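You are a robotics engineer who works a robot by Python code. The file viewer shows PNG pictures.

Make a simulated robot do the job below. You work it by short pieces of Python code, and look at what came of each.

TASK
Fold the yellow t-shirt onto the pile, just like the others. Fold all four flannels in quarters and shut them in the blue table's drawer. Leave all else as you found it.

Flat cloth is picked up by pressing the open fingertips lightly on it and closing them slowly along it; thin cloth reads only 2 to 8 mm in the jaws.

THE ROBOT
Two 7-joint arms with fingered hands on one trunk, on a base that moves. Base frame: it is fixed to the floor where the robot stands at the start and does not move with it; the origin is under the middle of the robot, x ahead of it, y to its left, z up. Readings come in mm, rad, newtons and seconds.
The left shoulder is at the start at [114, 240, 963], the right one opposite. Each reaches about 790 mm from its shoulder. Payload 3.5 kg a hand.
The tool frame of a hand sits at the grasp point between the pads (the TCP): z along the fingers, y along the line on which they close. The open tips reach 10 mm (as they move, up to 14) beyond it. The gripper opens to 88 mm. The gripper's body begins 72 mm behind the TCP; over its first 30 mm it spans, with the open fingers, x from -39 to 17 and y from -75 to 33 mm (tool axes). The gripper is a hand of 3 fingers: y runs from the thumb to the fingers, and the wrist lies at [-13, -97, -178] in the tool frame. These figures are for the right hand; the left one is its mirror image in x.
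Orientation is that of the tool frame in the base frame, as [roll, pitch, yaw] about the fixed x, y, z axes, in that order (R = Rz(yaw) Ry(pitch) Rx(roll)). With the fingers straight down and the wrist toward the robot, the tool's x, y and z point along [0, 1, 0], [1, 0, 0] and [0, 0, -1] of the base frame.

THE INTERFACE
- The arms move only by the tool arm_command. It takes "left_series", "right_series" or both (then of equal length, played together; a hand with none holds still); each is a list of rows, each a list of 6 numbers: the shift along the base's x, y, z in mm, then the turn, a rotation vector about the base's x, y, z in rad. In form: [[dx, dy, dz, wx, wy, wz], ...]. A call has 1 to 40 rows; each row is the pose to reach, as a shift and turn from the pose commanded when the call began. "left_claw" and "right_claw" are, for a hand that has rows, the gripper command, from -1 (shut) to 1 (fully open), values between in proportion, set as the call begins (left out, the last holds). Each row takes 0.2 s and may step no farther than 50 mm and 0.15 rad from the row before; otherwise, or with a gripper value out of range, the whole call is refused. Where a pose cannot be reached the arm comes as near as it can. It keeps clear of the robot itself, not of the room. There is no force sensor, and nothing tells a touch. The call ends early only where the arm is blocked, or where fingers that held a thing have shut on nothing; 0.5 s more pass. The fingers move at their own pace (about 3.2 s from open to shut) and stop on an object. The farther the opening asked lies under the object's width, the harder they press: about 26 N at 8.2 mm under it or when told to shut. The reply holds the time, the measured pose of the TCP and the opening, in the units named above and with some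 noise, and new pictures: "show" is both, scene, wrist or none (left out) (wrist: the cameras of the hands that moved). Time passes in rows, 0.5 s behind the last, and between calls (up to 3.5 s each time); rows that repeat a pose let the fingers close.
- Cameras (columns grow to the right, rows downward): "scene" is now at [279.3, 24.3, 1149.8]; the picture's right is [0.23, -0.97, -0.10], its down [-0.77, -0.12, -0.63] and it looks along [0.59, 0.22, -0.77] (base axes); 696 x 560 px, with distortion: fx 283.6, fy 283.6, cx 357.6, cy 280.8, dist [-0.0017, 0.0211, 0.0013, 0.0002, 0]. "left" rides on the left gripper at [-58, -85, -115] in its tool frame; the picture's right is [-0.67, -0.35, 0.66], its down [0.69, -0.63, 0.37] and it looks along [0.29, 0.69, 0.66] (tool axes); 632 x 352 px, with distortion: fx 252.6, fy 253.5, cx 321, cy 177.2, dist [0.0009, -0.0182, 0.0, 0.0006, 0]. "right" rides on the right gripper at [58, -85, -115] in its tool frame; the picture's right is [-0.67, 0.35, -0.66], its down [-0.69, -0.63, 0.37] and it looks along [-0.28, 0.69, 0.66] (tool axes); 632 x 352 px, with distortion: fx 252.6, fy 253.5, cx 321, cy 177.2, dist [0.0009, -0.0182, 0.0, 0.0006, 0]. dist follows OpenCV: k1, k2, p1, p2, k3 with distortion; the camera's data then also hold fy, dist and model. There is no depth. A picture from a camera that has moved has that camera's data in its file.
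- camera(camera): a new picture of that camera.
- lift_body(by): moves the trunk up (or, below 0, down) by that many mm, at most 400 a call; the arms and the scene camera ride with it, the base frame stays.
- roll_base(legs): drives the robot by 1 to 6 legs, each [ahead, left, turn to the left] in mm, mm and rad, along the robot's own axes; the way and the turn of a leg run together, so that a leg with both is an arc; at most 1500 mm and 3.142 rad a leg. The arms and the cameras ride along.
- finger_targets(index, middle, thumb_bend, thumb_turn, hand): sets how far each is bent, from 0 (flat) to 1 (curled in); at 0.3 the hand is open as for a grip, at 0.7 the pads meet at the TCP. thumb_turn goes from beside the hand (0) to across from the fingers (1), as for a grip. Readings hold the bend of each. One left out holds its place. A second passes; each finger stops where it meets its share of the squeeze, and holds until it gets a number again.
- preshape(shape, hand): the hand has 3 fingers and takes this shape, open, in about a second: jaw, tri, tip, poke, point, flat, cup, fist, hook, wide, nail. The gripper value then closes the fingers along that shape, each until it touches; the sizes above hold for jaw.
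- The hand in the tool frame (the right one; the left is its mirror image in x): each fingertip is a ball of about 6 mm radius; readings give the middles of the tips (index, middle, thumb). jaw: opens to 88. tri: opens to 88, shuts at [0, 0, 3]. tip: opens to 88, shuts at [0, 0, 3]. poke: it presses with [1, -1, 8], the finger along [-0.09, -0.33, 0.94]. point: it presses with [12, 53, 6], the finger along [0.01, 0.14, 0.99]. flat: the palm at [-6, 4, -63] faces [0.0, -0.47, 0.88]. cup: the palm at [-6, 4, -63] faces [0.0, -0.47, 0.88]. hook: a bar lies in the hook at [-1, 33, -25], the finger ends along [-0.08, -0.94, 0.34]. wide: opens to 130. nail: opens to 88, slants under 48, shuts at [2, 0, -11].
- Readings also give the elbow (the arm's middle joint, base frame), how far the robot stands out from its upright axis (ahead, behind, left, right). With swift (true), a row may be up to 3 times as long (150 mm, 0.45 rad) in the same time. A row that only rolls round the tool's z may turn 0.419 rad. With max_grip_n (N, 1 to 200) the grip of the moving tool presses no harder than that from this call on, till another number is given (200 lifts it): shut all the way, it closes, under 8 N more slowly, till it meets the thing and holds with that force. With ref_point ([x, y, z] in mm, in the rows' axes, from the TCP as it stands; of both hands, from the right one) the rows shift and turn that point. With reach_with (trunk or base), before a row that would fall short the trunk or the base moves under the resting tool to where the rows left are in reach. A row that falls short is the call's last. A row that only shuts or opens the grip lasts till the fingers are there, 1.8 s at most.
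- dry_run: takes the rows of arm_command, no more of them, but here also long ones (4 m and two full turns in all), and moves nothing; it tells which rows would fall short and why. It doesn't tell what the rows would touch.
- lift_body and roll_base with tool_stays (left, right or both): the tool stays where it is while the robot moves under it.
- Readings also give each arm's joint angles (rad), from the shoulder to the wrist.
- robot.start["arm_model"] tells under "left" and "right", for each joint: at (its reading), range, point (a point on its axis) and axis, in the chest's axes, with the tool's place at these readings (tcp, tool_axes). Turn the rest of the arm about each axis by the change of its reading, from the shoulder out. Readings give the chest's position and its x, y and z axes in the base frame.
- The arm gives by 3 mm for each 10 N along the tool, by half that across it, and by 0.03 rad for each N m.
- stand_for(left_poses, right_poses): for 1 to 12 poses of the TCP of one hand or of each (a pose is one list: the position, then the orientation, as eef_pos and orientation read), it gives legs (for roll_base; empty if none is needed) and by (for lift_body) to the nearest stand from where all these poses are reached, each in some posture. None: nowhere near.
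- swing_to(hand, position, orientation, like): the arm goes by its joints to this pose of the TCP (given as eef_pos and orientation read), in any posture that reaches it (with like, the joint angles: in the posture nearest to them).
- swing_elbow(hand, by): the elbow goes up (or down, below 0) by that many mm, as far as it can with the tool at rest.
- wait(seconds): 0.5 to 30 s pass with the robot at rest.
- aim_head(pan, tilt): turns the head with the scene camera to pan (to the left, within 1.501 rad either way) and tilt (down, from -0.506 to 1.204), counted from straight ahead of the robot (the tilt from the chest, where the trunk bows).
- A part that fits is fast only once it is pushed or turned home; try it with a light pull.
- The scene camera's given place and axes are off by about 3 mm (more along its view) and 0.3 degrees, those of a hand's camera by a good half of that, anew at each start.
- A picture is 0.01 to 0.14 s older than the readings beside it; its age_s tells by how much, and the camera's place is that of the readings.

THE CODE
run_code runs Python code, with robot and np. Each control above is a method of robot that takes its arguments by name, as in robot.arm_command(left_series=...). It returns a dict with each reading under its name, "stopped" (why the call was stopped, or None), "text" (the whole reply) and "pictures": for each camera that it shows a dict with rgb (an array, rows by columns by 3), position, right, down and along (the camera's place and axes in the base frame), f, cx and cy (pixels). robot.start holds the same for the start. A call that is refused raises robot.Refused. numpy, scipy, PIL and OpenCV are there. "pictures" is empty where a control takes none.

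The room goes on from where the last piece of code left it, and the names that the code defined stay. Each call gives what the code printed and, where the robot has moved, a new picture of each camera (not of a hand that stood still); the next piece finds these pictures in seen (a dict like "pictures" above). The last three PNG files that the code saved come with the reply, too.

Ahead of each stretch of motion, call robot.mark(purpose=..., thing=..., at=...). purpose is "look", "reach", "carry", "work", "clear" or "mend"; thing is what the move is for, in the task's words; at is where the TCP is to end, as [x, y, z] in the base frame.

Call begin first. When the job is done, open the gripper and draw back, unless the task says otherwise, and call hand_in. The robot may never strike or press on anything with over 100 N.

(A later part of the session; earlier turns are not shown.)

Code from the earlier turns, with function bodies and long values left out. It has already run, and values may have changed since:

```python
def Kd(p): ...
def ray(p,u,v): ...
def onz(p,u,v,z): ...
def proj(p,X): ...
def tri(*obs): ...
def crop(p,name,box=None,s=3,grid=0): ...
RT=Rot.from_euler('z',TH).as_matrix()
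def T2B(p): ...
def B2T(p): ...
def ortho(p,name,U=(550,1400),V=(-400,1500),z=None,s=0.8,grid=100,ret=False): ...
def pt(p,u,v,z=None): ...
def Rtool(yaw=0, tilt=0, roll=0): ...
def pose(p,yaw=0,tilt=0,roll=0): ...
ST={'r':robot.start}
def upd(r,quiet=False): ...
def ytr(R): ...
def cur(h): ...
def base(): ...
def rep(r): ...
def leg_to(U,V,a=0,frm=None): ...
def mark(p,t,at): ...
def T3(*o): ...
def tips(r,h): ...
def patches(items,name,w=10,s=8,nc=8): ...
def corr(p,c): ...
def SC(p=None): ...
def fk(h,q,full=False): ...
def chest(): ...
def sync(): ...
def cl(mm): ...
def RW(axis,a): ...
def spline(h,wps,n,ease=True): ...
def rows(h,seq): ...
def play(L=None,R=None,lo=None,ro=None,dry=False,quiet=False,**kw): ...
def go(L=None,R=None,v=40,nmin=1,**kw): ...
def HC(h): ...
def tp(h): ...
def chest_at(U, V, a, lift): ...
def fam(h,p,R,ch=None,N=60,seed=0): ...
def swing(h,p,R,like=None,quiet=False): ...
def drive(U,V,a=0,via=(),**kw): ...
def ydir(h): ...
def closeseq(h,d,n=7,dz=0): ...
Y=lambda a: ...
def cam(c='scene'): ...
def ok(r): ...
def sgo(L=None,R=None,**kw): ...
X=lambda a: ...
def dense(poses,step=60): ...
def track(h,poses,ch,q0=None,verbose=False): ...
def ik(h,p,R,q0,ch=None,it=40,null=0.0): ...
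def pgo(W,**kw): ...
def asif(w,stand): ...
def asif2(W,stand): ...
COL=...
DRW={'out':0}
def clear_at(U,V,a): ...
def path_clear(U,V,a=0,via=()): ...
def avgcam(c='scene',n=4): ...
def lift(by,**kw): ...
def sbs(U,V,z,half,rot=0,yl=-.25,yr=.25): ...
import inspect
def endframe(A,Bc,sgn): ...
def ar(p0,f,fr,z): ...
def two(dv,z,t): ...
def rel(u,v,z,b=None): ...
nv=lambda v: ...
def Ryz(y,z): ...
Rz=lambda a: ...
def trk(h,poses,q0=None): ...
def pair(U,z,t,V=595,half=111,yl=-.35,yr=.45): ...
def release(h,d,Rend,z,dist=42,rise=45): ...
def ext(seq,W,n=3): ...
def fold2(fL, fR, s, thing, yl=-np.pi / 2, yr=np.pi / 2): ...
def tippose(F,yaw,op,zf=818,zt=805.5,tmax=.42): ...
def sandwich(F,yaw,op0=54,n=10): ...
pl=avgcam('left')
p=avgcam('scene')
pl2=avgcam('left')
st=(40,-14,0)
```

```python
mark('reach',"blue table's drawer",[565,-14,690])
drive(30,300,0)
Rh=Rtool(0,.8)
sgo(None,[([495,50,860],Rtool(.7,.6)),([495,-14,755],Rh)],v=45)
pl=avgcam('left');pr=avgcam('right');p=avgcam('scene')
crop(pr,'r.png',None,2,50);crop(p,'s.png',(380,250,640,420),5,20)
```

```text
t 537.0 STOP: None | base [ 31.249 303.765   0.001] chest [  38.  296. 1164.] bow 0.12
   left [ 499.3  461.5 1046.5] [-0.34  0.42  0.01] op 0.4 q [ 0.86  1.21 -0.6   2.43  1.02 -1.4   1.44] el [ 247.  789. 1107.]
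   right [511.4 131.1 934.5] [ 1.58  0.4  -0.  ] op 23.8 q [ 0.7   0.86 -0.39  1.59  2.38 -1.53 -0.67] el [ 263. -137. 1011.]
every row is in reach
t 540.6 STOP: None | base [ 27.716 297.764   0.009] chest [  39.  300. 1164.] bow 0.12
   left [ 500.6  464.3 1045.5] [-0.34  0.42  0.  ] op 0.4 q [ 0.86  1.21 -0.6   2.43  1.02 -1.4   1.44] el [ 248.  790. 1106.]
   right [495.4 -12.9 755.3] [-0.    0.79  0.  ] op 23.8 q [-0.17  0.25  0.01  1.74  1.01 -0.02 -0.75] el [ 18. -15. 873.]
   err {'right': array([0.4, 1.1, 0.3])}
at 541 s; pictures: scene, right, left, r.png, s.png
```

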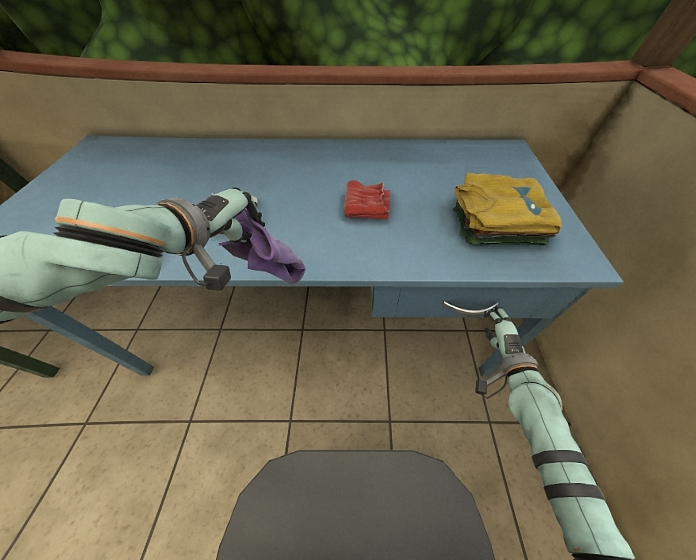

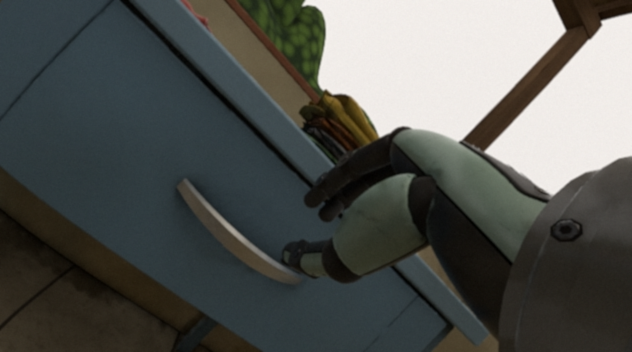

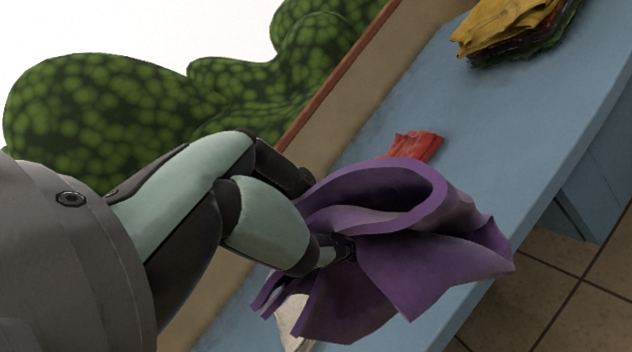

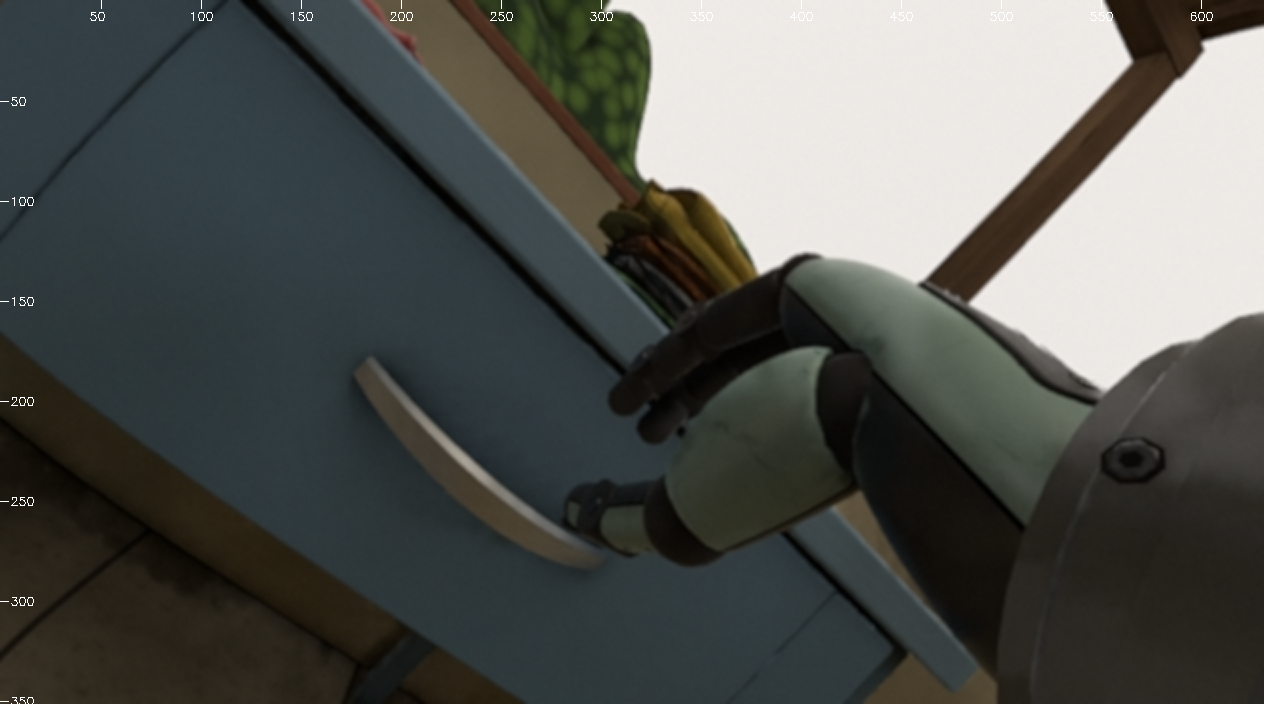

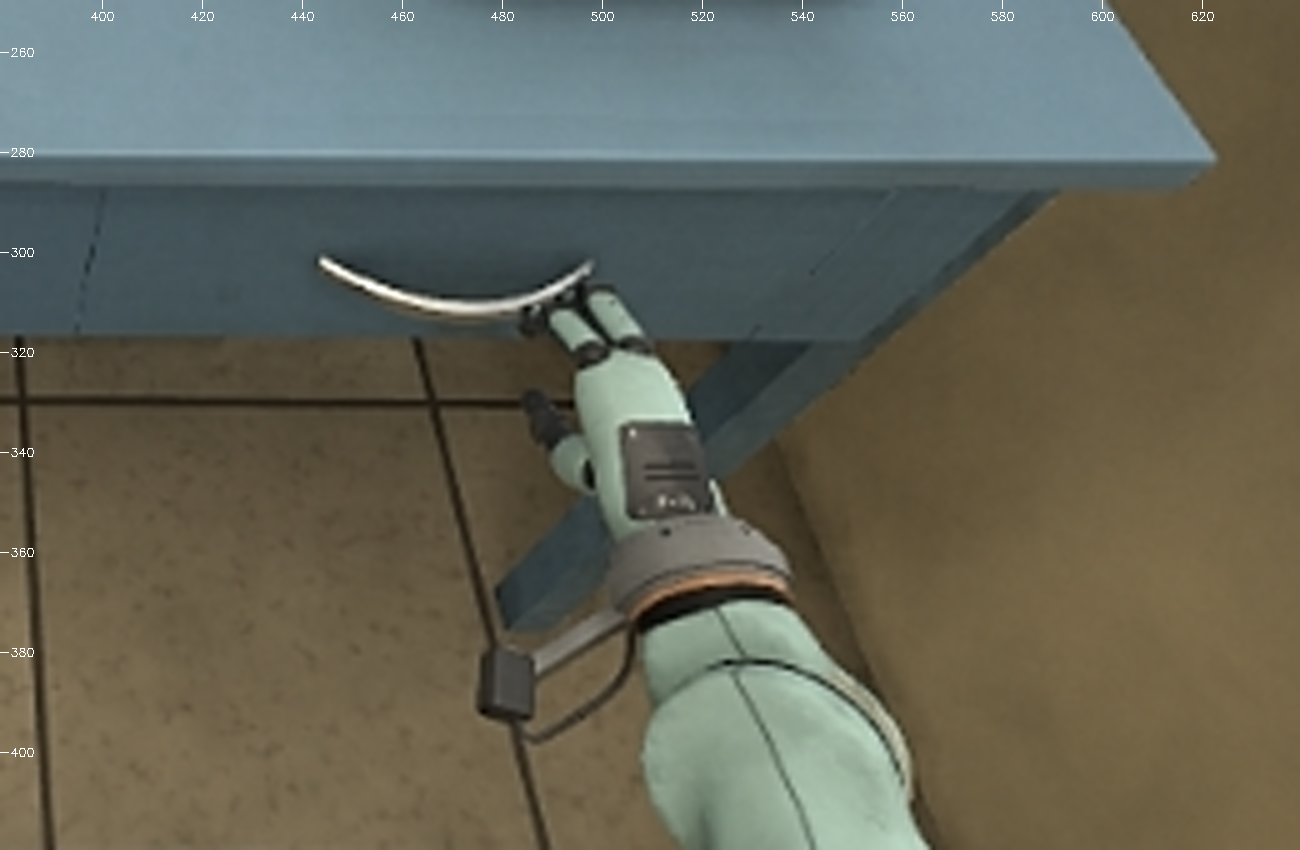

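```python
pr=avgcam('right',8);p=avgcam('scene',8)
crop(pr,'r.png',(160,160,320,300),7,10)
print(T3((p,443.5,301),(pr,185,178)))
def onplane(p_,u,v,ax,val):
    o,r=ray(p_,u,v); o=B2T(o); r=B2T(r); return o+r*(val-o[ax])/r[ax]
print('ends',onplane(pr,185,178,0,590).round(1),onplane(pr,176,187,0,590).round(1))
for z in (699,701):
    print([pt(p,u,v,z).round(1)[:2] for u,v in[(443.5,301),(455,307.5),(465,310),(472,310.8),(480,310.3),(490,307),(498,301.5)]])
    print([pt(pr,u,v,z).round(1)[:2] for u,v in[(185,178),(205,205),(225,227),(245,244),(265,258),(285,270)]])
print('front seam',T3((p,396,310),(pr,0,119)), 'gap',onplane(pr,220,100,0,589).round(1))
```

```text
(array([594.1,  61.7, 696.6]), [0.9, 0.9])
ends [590.   60.7 698.4] [590.   60.6 687.5]
[array([592.1,  63.5]), array([571.5,  35.7]), array([564. ,  10.2]), array([561.7,  -8.2]), array([563.5, -30.2]), array([574.3, -60. ]), array([592.4, -86.9])]
[array([588.2,  60.5]), array([568.6,  33.7]), array([558.9,  11. ]), array([557.6, -10.4]), array([561.5, -32.9]), array([569.7, -58.2])]
[array([590.9,  64.2]), array([570.3,  36.5]), array([562.8,  11.1]), array([560.5,  -7.3]), array([562.3, -29.2]), array([573.1, -59. ]), array([591.1, -85.8])]
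[array([582. ,  60.1]), array([563.,  34.]), array([553.5,  11.8]), array([552.3,  -9. ]), array([556.1, -30.9]), array([564.1, -55.5])]
front seam (array([596.3, 189.4, 637.1]), [2.6, 2.6]) gap [589.   85.3 767.6]
at 541 s; pictures: r.png
```

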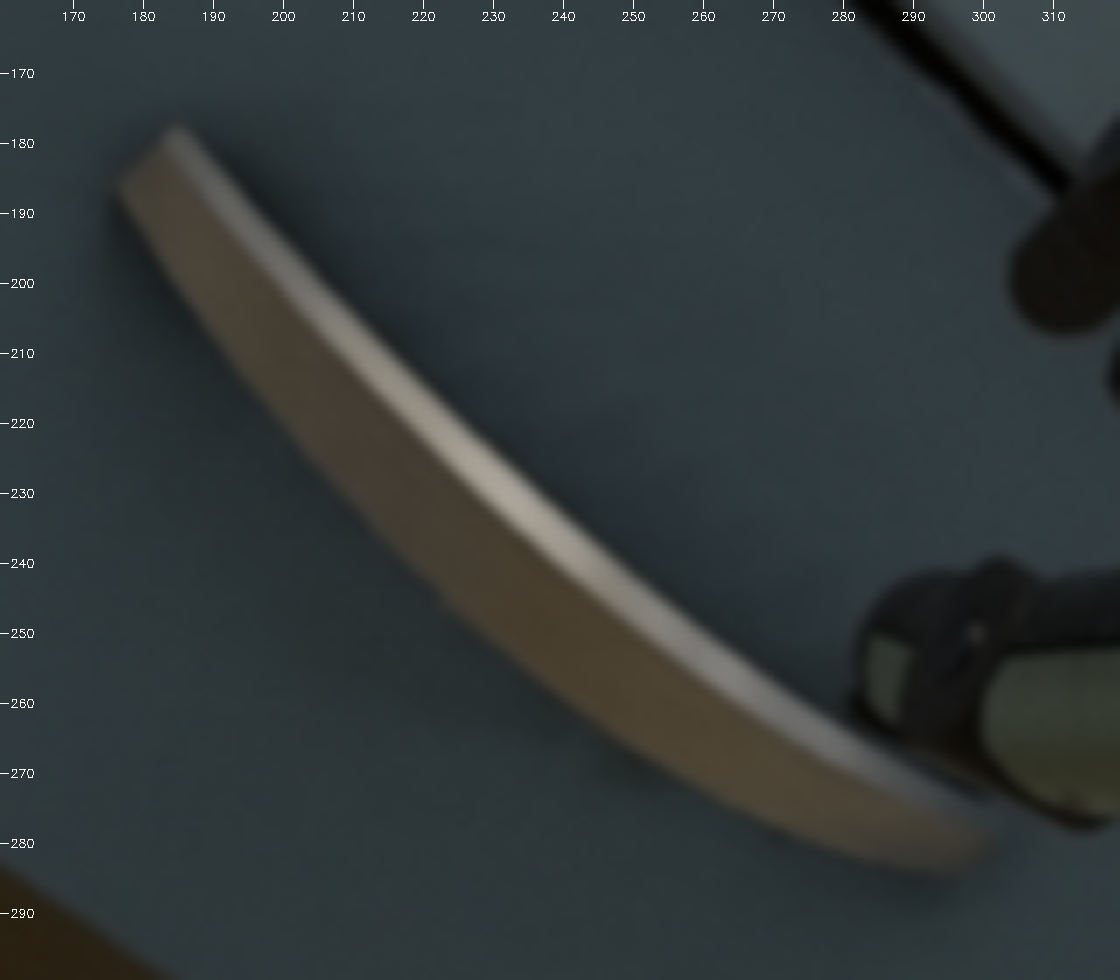

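```python
G=np.array([566,-11,686.5]); tz=(RT.T@Rh)[:,2]
sgo(None,[(G-tz*45,Rh),(G,Rh)],v=16)
crop(cam('right'),'r0.png',(200,120,420,320),4,20)
play(None,[(G,Rh)]*2,ro=0,max_grip_n=40)
crop(cam('right'),'r1.png',(200,120,420,320),4,20)
mark('work',"blue table's drawer",[250,-11,686.5])
go(None,[(G-[60,0,0],Rh)],v=10)
crop(cam('right'),'r.png',(200,120,420,320),4,20)
```

```text
every row is in reach
t 542.7 STOP: None | base [ 27.716 297.764   0.009] chest [  40.  300. 1164.] bow 0.12
   left [ 500.6  464.1 1045.5] [-0.34  0.42  0.  ] op 0.4 q [ 0.86  1.21 -0.6   2.43  1.02 -1.4   1.44] el [ 248.  790. 1106.]
   right [566.8 -10.2 686.6] [-0.   0.8  0. ] op 23.8 q [ 0.15  0.44 -0.32  1.23  0.95  0.4  -0.64] el [122. -58. 884.]
   err {'right': array([0.8, 0.8, 0.1])}
t 544.4 STOP: None | base [ 27.811 297.733   0.009] chest [  41.  299. 1164.] bow 0.13
   left [ 501.4  463.8 1045.4] [-0.34  0.42  0.  ] op 0.4 q [ 0.86  1.21 -0.6   2.43  1.02 -1.4   1.44] el [ 248.  790. 1107.]
   right [568.1 -10.  684. ] [-0.   0.8  0. ] op 0.0 q [ 0.16  0.44 -0.33  1.22  0.95  0.41 -0.63] el [123. -58. 884.]
   err {'right': array([ 2.1,  1. , -2.5])}
t 546.5 STOP: None | base [ 27.716 297.764   0.009] chest [  43.  299. 1164.] bow 0.13
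   left [ 502.   463.6 1045. ] [-0.34  0.42  0.  ] op 0.4 q [ 0.86  1.22 -0.6   2.44  1.02 -1.4   1.44] el [ 247.  790. 1107.]
   right [511.7  -9.9 683.3] [-0.    0.79  0.  ] op 0.0 q [-0.02  0.44 -0.3   1.4   0.93  0.41 -0.67] el [ 67. -63. 883.]
   err {'right': array([ 5.7,  1.1, -3.2])}
at 546 s; pictures: scene, right, r0.png, r1.png, r.png
```

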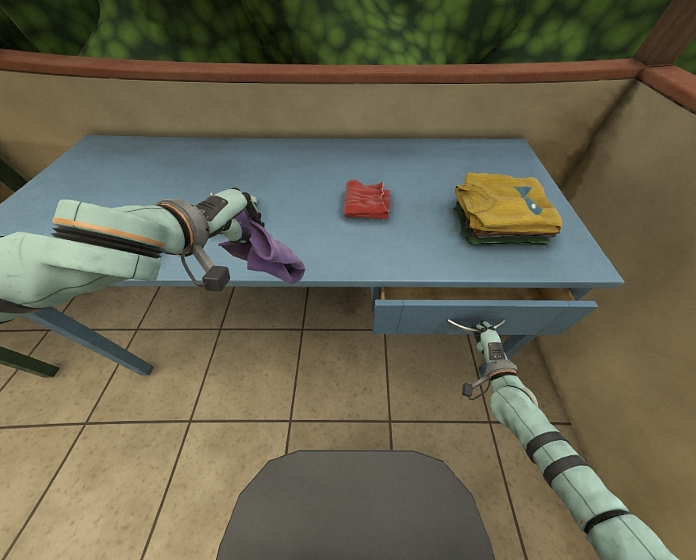

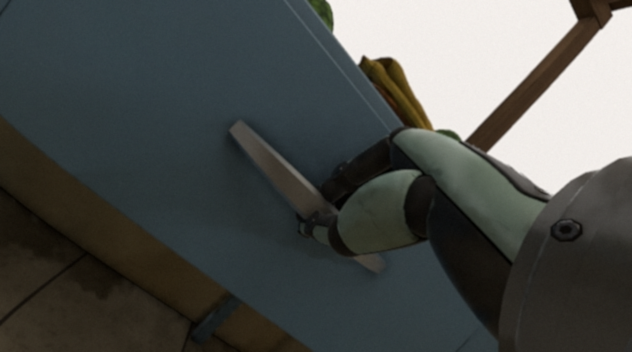

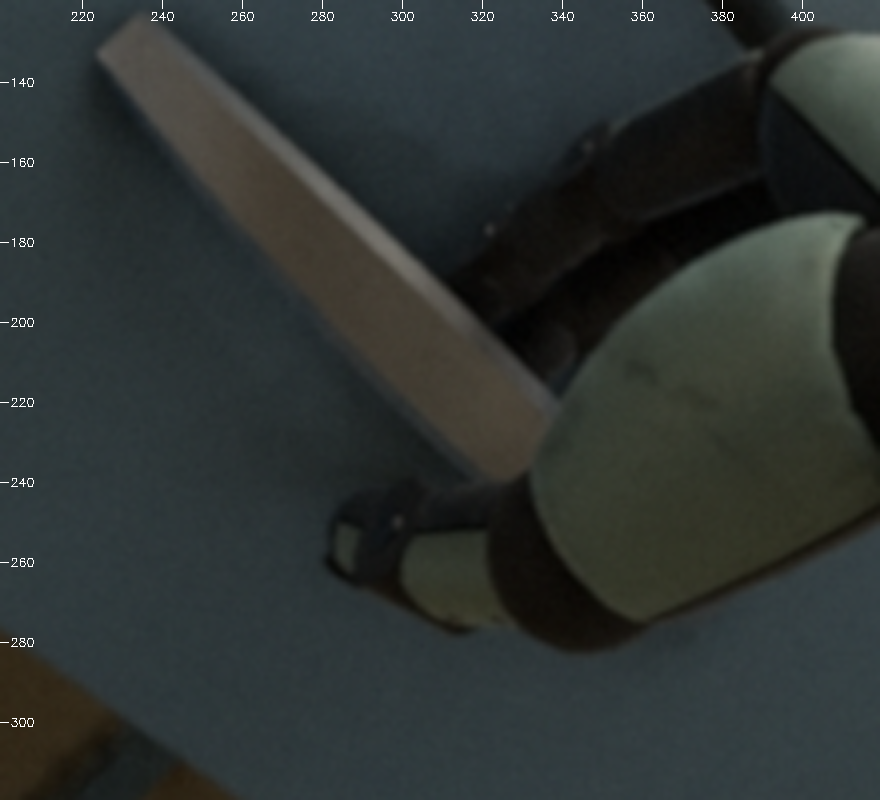

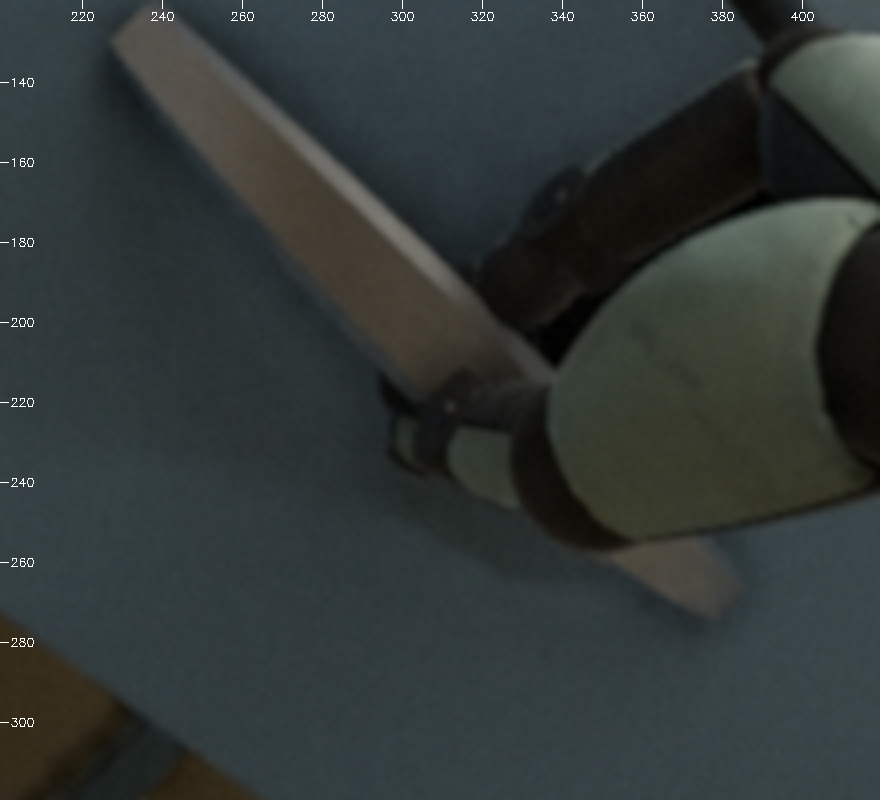

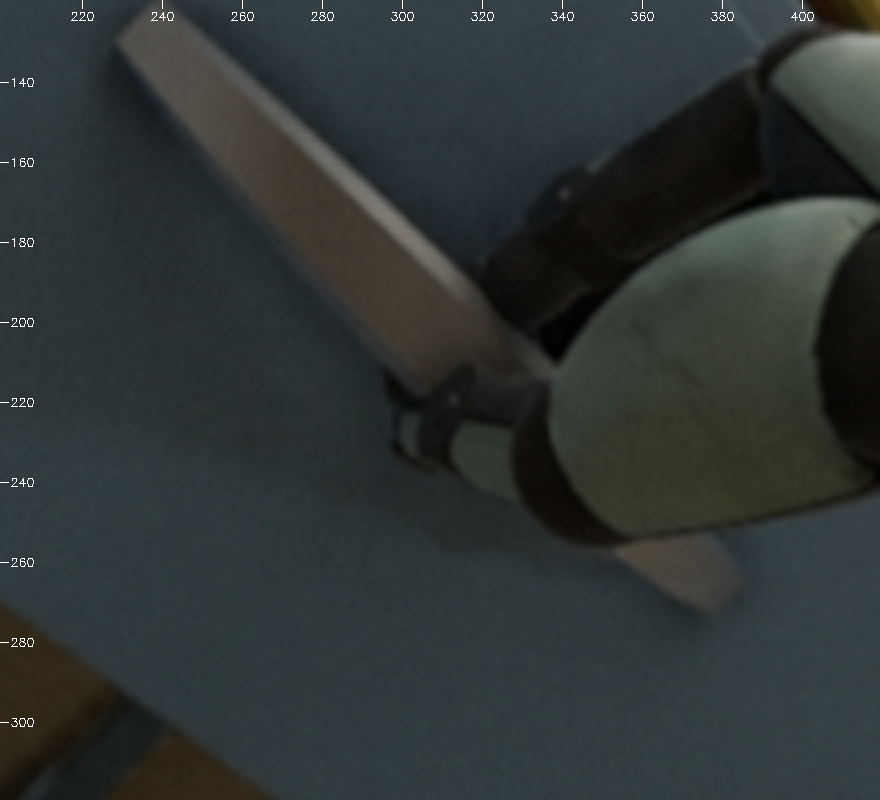

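```python
G2=G+[0,0,-2]
sgo(None,[(G2-[200,0,0],Rh)],v=16)
p=avgcam('scene');crop(p,'s.png',(350,250,696,470),4,20)
```

```text
every row is in reach
t 548.9 STOP: None | base [ 27.716 297.764   0.009] chest [  41.  299. 1164.] bow 0.13
   left [ 501.7  463.7 1045. ] [-0.34  0.42  0.  ] op 0.4 q [ 0.86  1.21 -0.6   2.43  1.02 -1.4   1.44] el [ 247.  790. 1107.]
   right [371.9 -10.  682.4] [-0.    0.79  0.01] op 0.0 q [-0.38  0.53 -0.37  1.64  0.8   0.62 -0.67] el [-41. -81. 920.]
   err {'right': array([ 5.9,  1. , -2.1])}
at 549 s; pictures: scene, right, s.png
```

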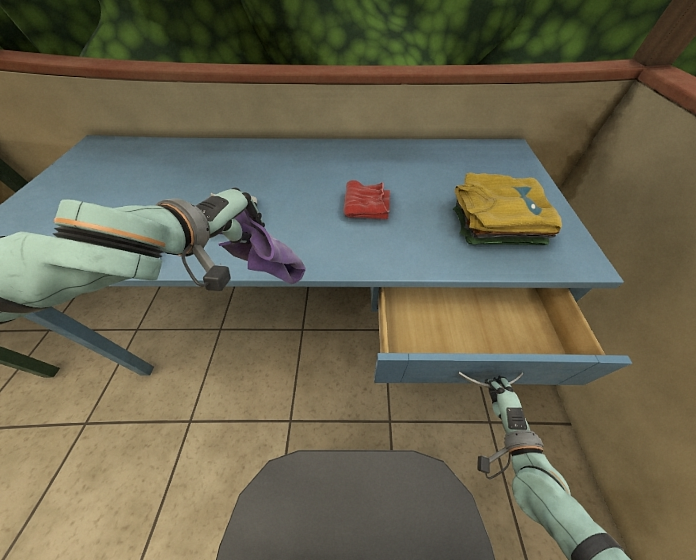

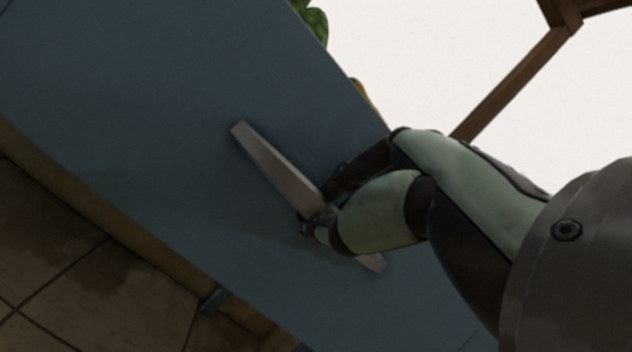

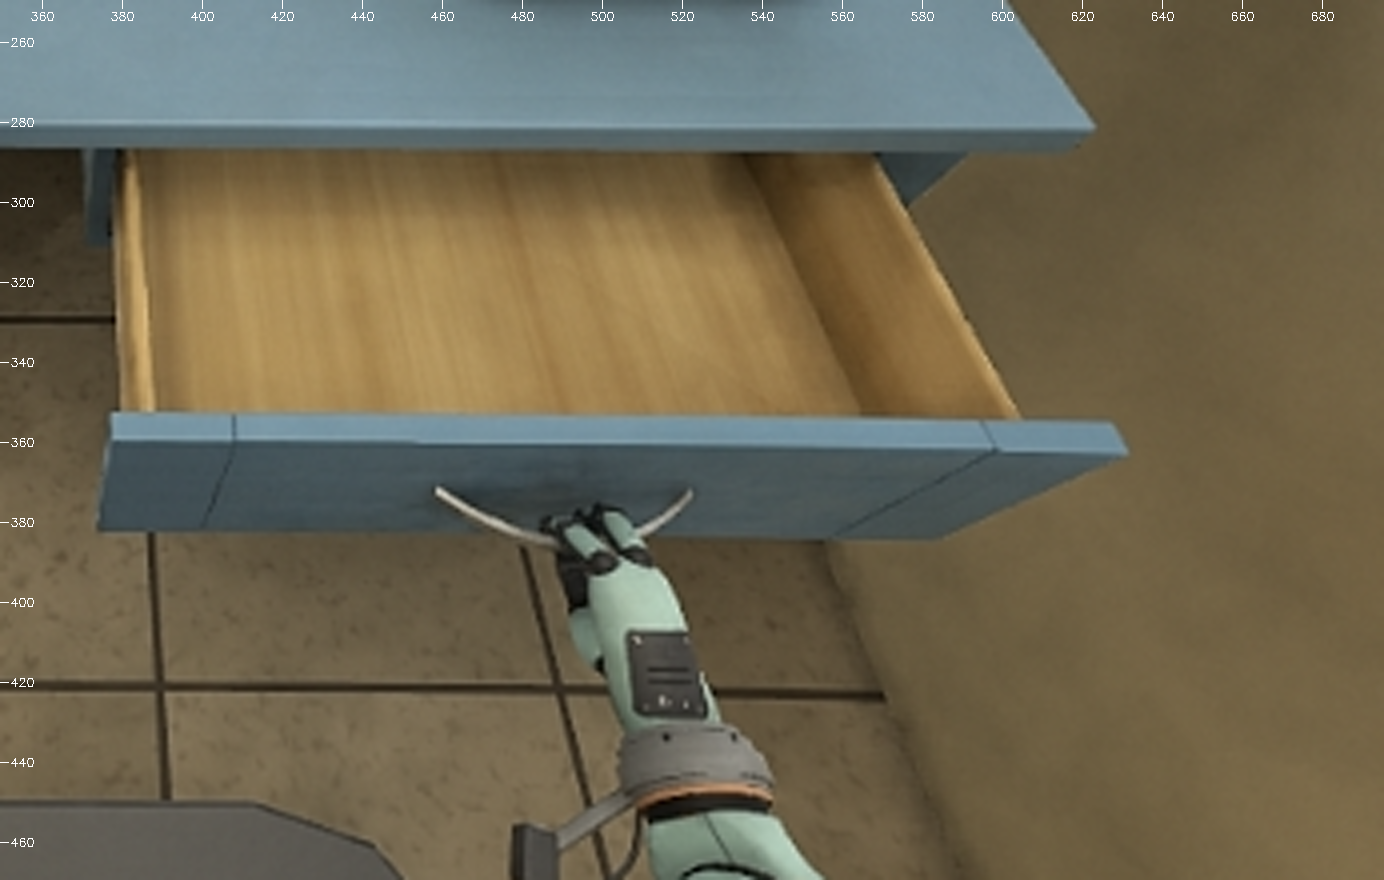

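```python
sgo(None,[(G2-[265,0,0],Rh)],v=9)
p=avgcam('scene');crop(p,'s.png',(350,250,696,470),4,20)
print([pt(p,u,v,767).round(1) for u,v in[(377,352),(628,355)]])
```

```text
every row is in reach
t 551.1 STOP: None | base [ 27.716 297.764   0.009] chest [  41.  299. 1164.] bow 0.13
   left [ 501.7  463.7 1045.1] [-0.34  0.42  0.  ] op 0.4 q [ 0.86  1.21 -0.6   2.43  1.02 -1.4   1.44] el [ 248.  790. 1107.]
   right [307.  -10.4 682.4] [-0.    0.8   0.01] op 0.0 q [-0.52  0.57 -0.42  1.68  0.69  0.77 -0.65] el [-81. -86. 945.]
   err {'right': array([ 6. ,  0.6, -2.1])}
[array([414.5, 256.7, 767. ]), array([ 416.9, -284.9,  767. ])]
at 551 s; pictures: scene, right, s.png
```

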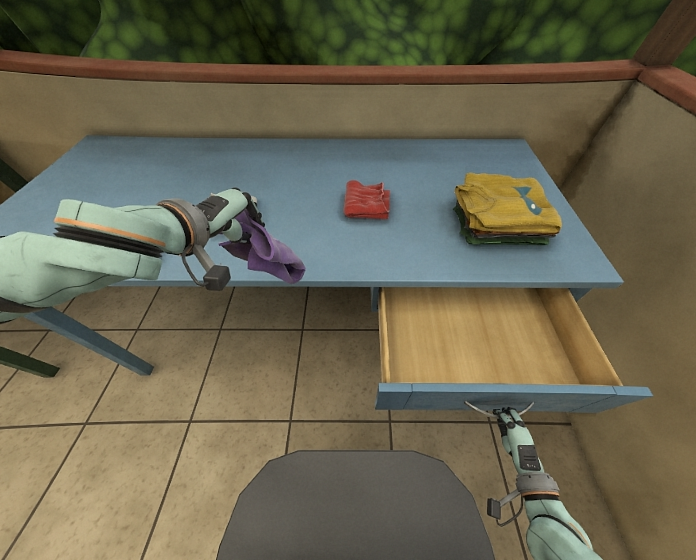

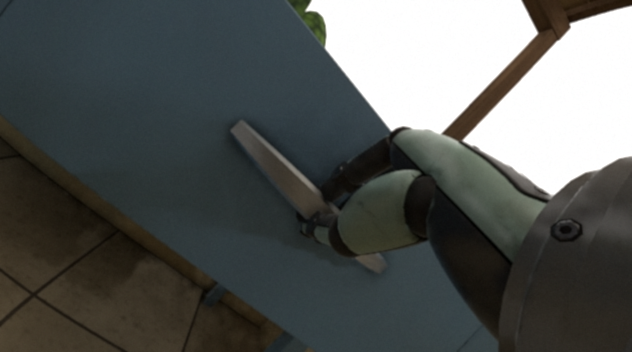

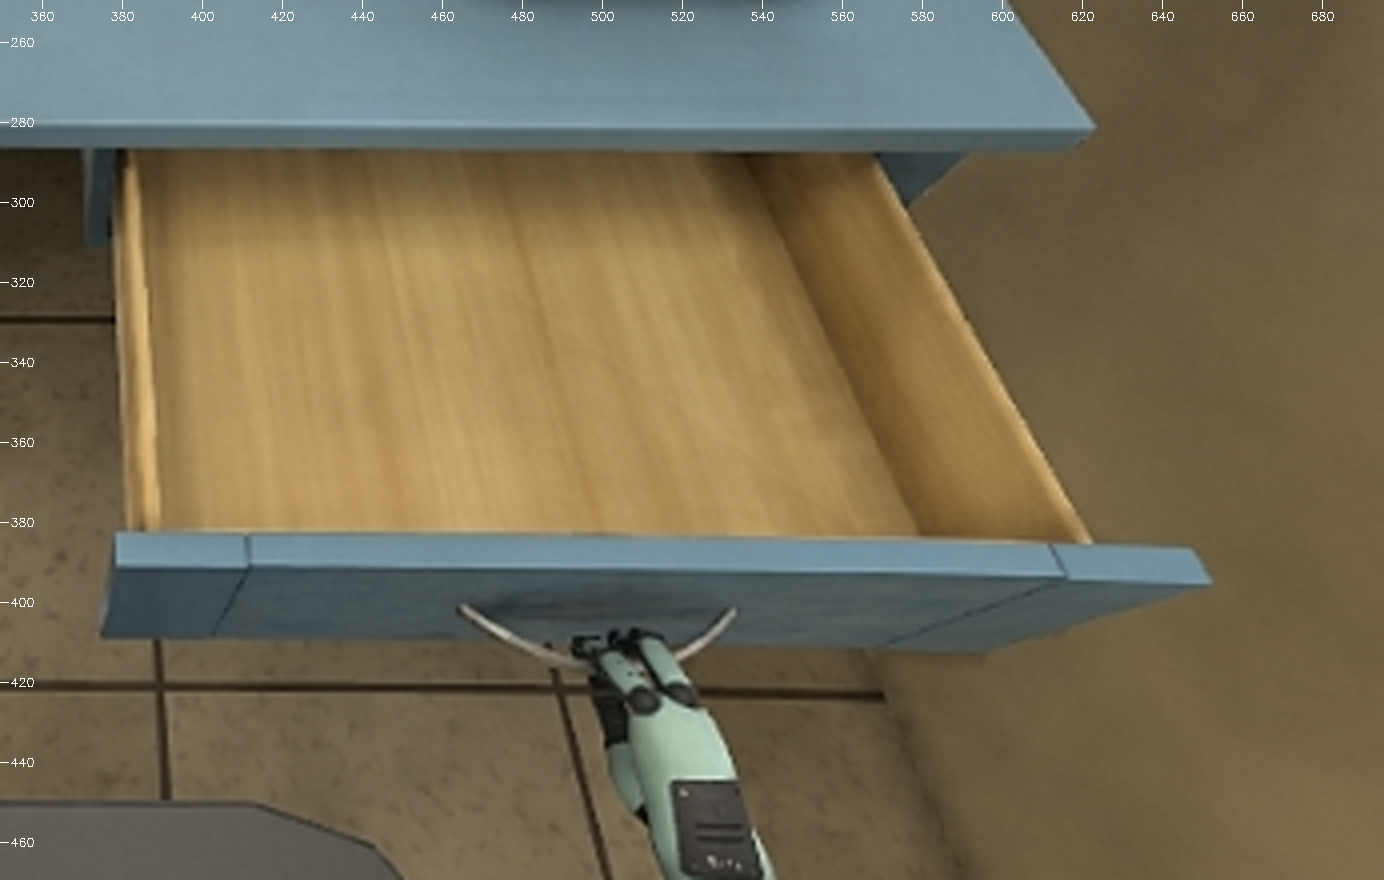

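```python
sgo(None,[(G2-[320,0,0],Rh)],v=8)
p=avgcam('scene');crop(p,'s.png',(350,250,696,470),4,20)
```

```text
every row is in reach
t 553.2 STOP: None | base [ 27.716 297.764   0.009] chest [  41.  299. 1164.] bow 0.13
   left [ 501.7  463.6 1045.1] [-0.34  0.42  0.  ] op 0.4 q [ 0.86  1.21 -0.6   2.43  1.02 -1.4   1.44] el [ 248.  790. 1106.]
   right [252.1 -10.7 682.5] [-0.    0.8   0.01] op 0.0 q [-0.63  0.6  -0.45  1.68  0.58  0.91 -0.63] el [-107.  -87.  967.]
   err {'right': array([ 6.1,  0.3, -2. ])}
at 553 s; pictures: scene, right, s.png
```

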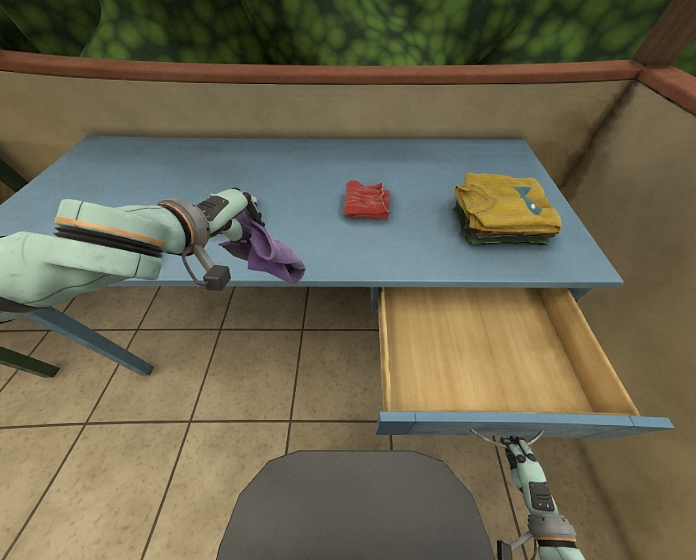

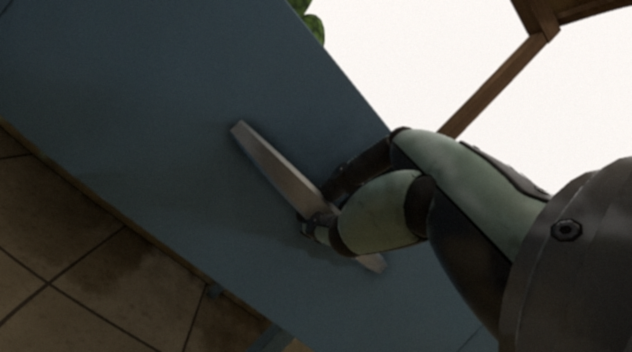

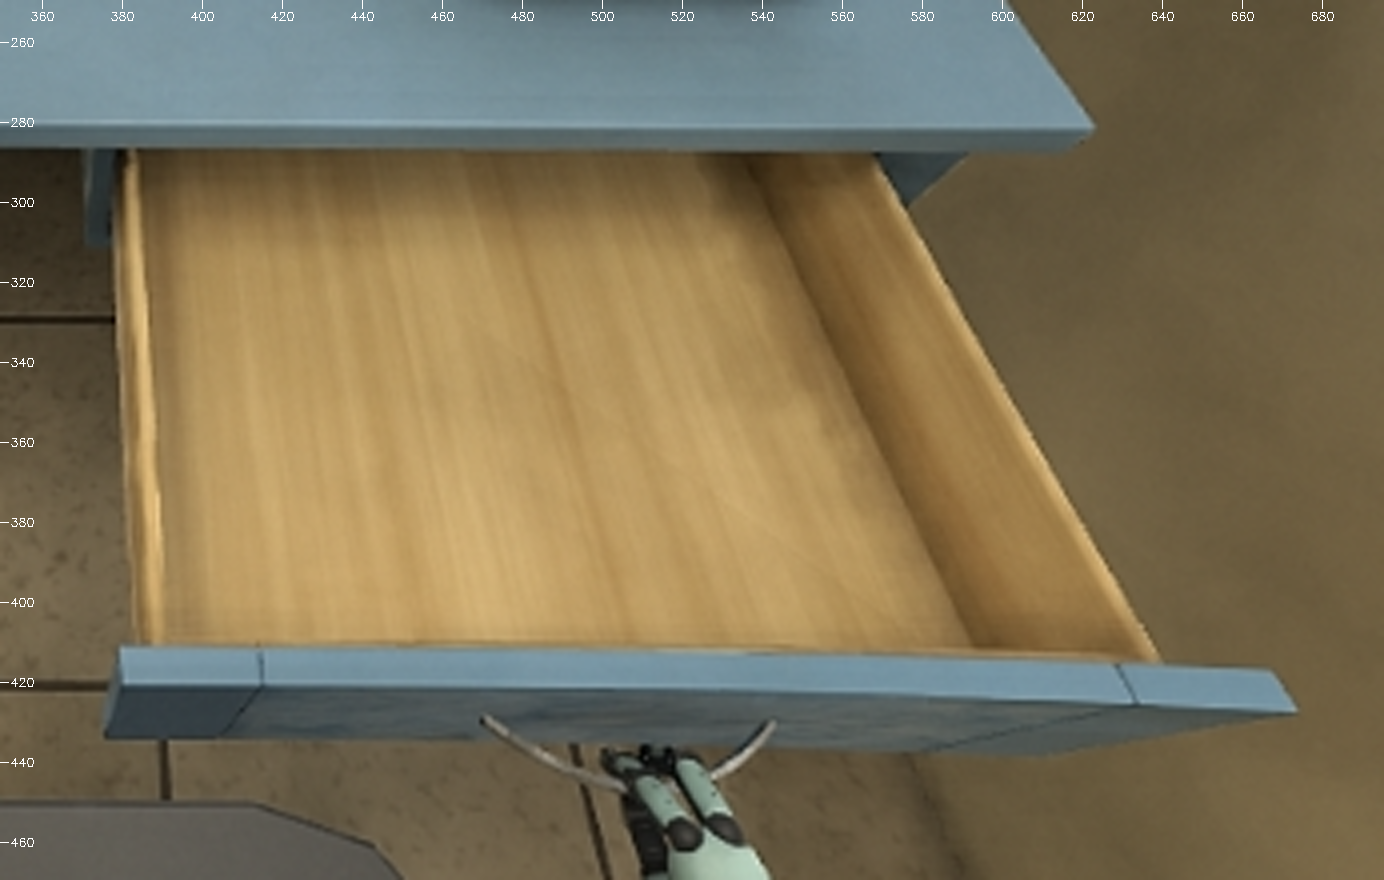

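```python
for z in (730,740,750,760): print(z,pt(p,383,409,z).round(1),pt(p,388,409,z).round(1),pt(p,639,414,z).round(1),pt(p,634.5,414,z).round(1),pt(p,568.5,290,z).round(1))
for V_ in (-250,-256,-262): print(V_,onplane(p,592,409,1,V_).round(1),onplane(p,560,346,1,V_).round(1),onplane(p,536,291,1,V_).round(1))
print(pt(p,379,411,767),pt(p,667,417,767),pt(p,379,420,767),pt(p,673,427,767))
DRW['out']=316
mark('clear',"blue table's drawer",[400,-20,930])
Gc=np.array([251,-11,685.])
play(None,[(Gc,Rh)]*4,ro=24,max_grip_n=15,quiet=True)
print(ST['r']['right_opening'])
sgo(None,[(Gc-tz*25,Rh),([222,-11,745],Rh),([240,-11,830],Rtool(.1,.7)),([420,0,930],Rtool(.8,.4))],v=32)
```

```text
730 [305.8 245.5 730. ] [305.9 235.1 730. ] [ 308.3 -271.   730. ] [ 307.9 -262.4  730. ] [ 612.5 -268.4  730. ]
740 [303.6 246.3 740. ] [303.7 236.1 740. ] [ 306.1 -262.   740. ] [ 305.7 -253.6  740. ] [ 605.4 -259.5  740. ]
750 [301.4 247.2 750. ] [301.6 237.1 750. ] [ 303.9 -253.   750. ] [ 303.5 -244.7  750. ] [ 598.4 -250.5  750. ]
760 [299.3 248.  760. ] [299.4 238.1 760. ] [ 301.7 -244.   760. ] [ 301.3 -235.8  760. ] [ 591.4 -241.6  760. ]
-250 [ 333.9 -250.   643.8] [ 493.  -250.   635.2] [ 671.8 -250.   638.2]
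-256 [ 335.7 -256.   635.9] [ 496.5 -256.   627.2] [ 677.4 -256.   630.3]
-262 [ 337.6 -262.   628.1] [ 500.1 -262.   619.3] [ 682.9 -262.   622.4]
[294.03  256.516 767.   ] [ 297.494 -284.06   767.   ] [278.107 257.09  767.   ] [ 281.274 -283.048  767.   ]
23.8
every row is in reach
t 557.8 STOP: None | base [ 27.716 297.764   0.009] chest [  39.  299. 1164.] bow 0.12
   left [ 500.3  463.6 1045.8] [-0.34  0.42  0.01] op 0.4 q [ 0.86  1.21 -0.6   2.43  1.02 -1.4   1.44] el [ 248.  790. 1106.]
   right [421.    0.4 930.1] [0.8 0.4 0. ] op 25.6 q [-0.26  1.35  0.11  2.18  1.96 -0.58 -0.5 ] el [  58. -236. 1097.]
   err {'right': array([1. , 0.4, 0.1])}
at 558 s; pictures: scene, right
```

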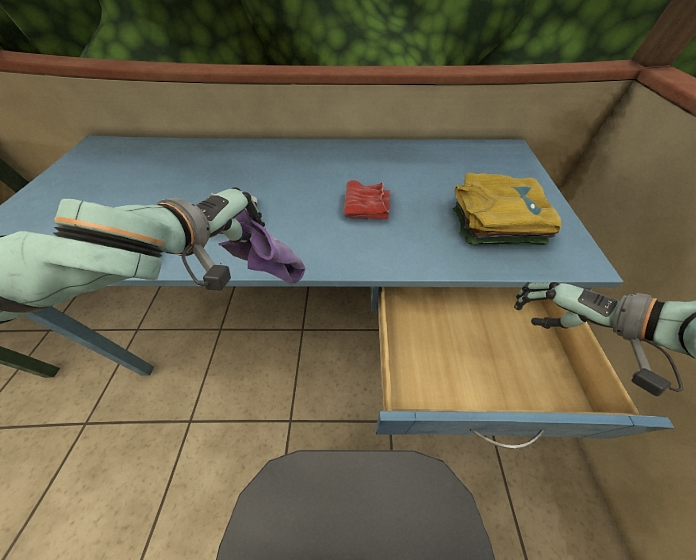

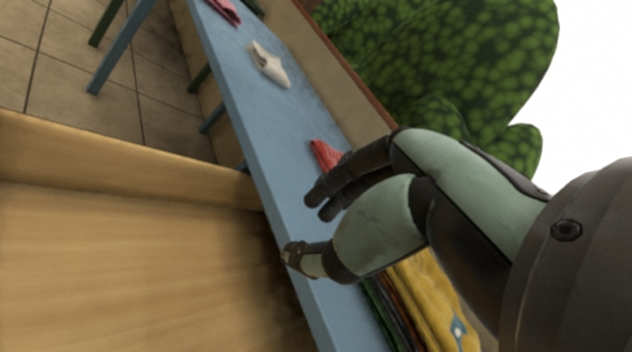

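```python
pr=avgcam('right')
print([onplane(pr,u,v,1,234).round(1) for u,v in[(0,182),(130,197),(255,211)]],[onplane(pr,u,v,1,245).round(1) for u,v in[(0,110),(130,141),(235,168)]])
def clear_at(U,V,a):
    P=COL@np.array([[np.cos(a),np.sin(a)],[-np.sin(a),np.cos(a)]])+[U,V]
    def dbox(u0,v0,v1):
        du=u0-P[:,0]; dv=np.maximum(v0-P[:,1],P[:,1]-v1)
        return np.where((du>0)&(dv>0),np.hypot(du,dv),np.maximum(du,dv)).min()
    return min(np.min(584-P[:,0]),dbox(592-DRW['out'],-290,260),dbox(558-DRW['out'],-60,35))
st=(25,50,0); print(path_clear(*st).round()[::3])
W=[([515,165,900],Rtool(-1.6,-.2)),([518,175,750],Rtool(-1.6,-.45)),([532,105,655],Rtool(-1.6,-.5)),([532,55,665],Rtool(-1.6,-.1))]
assert ok(go([asif(w,st) for w in W],None,dry=True))
mark('carry','purple flannel',[532,105,655])
drive(*st)
sgo([([505,190,990],Rtool(-1.2,.1)),W[0]],None,v=32)
pl=avgcam('left');pr=avgcam('right');p=avgcam('scene')
crop(pr,'r.png',None,2,50);crop(p,'s.png',(180,200,460,430),4,20)
```

```text
[array([327.8, 234. , 623.6]), array([470.6, 234. , 626.6]), array([738.2, 234. , 626.4])] [array([307.4, 245. , 726. ]), array([427.1, 245. , 732.5]), array([596.9, 245. , 735.8])]
[65. 65. 65. 65. 56. 44. 42. 33. 33. 34.]
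every row is in reach
t 560.2 STOP: None | base [29.628 47.351  0.002] chest [  36.   50. 1164.] bow 0.12
   left [ 499.2  210.6 1045.8] [-0.35  0.42  0.01] op 0.4 q [ 0.86  1.21 -0.6   2.43  1.02 -1.4   1.44] el [ 249.  539. 1106.]
   right [ 415.6 -251.7  929.9] [0.79 0.4  0.  ] op 25.6 q [-0.26  1.35  0.11  2.18  1.96 -0.58 -0.5 ] el [  49. -484. 1097.]
every row is in reach
t 563.8 STOP: None | base [29.564 47.477  0.002] chest [  37.   50. 1164.] bow 0.13
   left [514.7 164.9 899.9] [-1.6 -0.2 -0. ] op 0.0 q [ 1.17  0.84 -0.99  1.63  2.01 -1.5  -0.24] el [ 341.  443. 1090.]
   right [ 415.5 -251.5  929.9] [0.79 0.4  0.  ] op 25.6 q [-0.26  1.35  0.11  2.19  1.96 -0.58 -0.5 ] el [  48. -484. 1097.]
   err {'left': array([-0.3, -0.1, -0.1])}
at 564 s; pictures: scene, right, left, r.png, s.png
```

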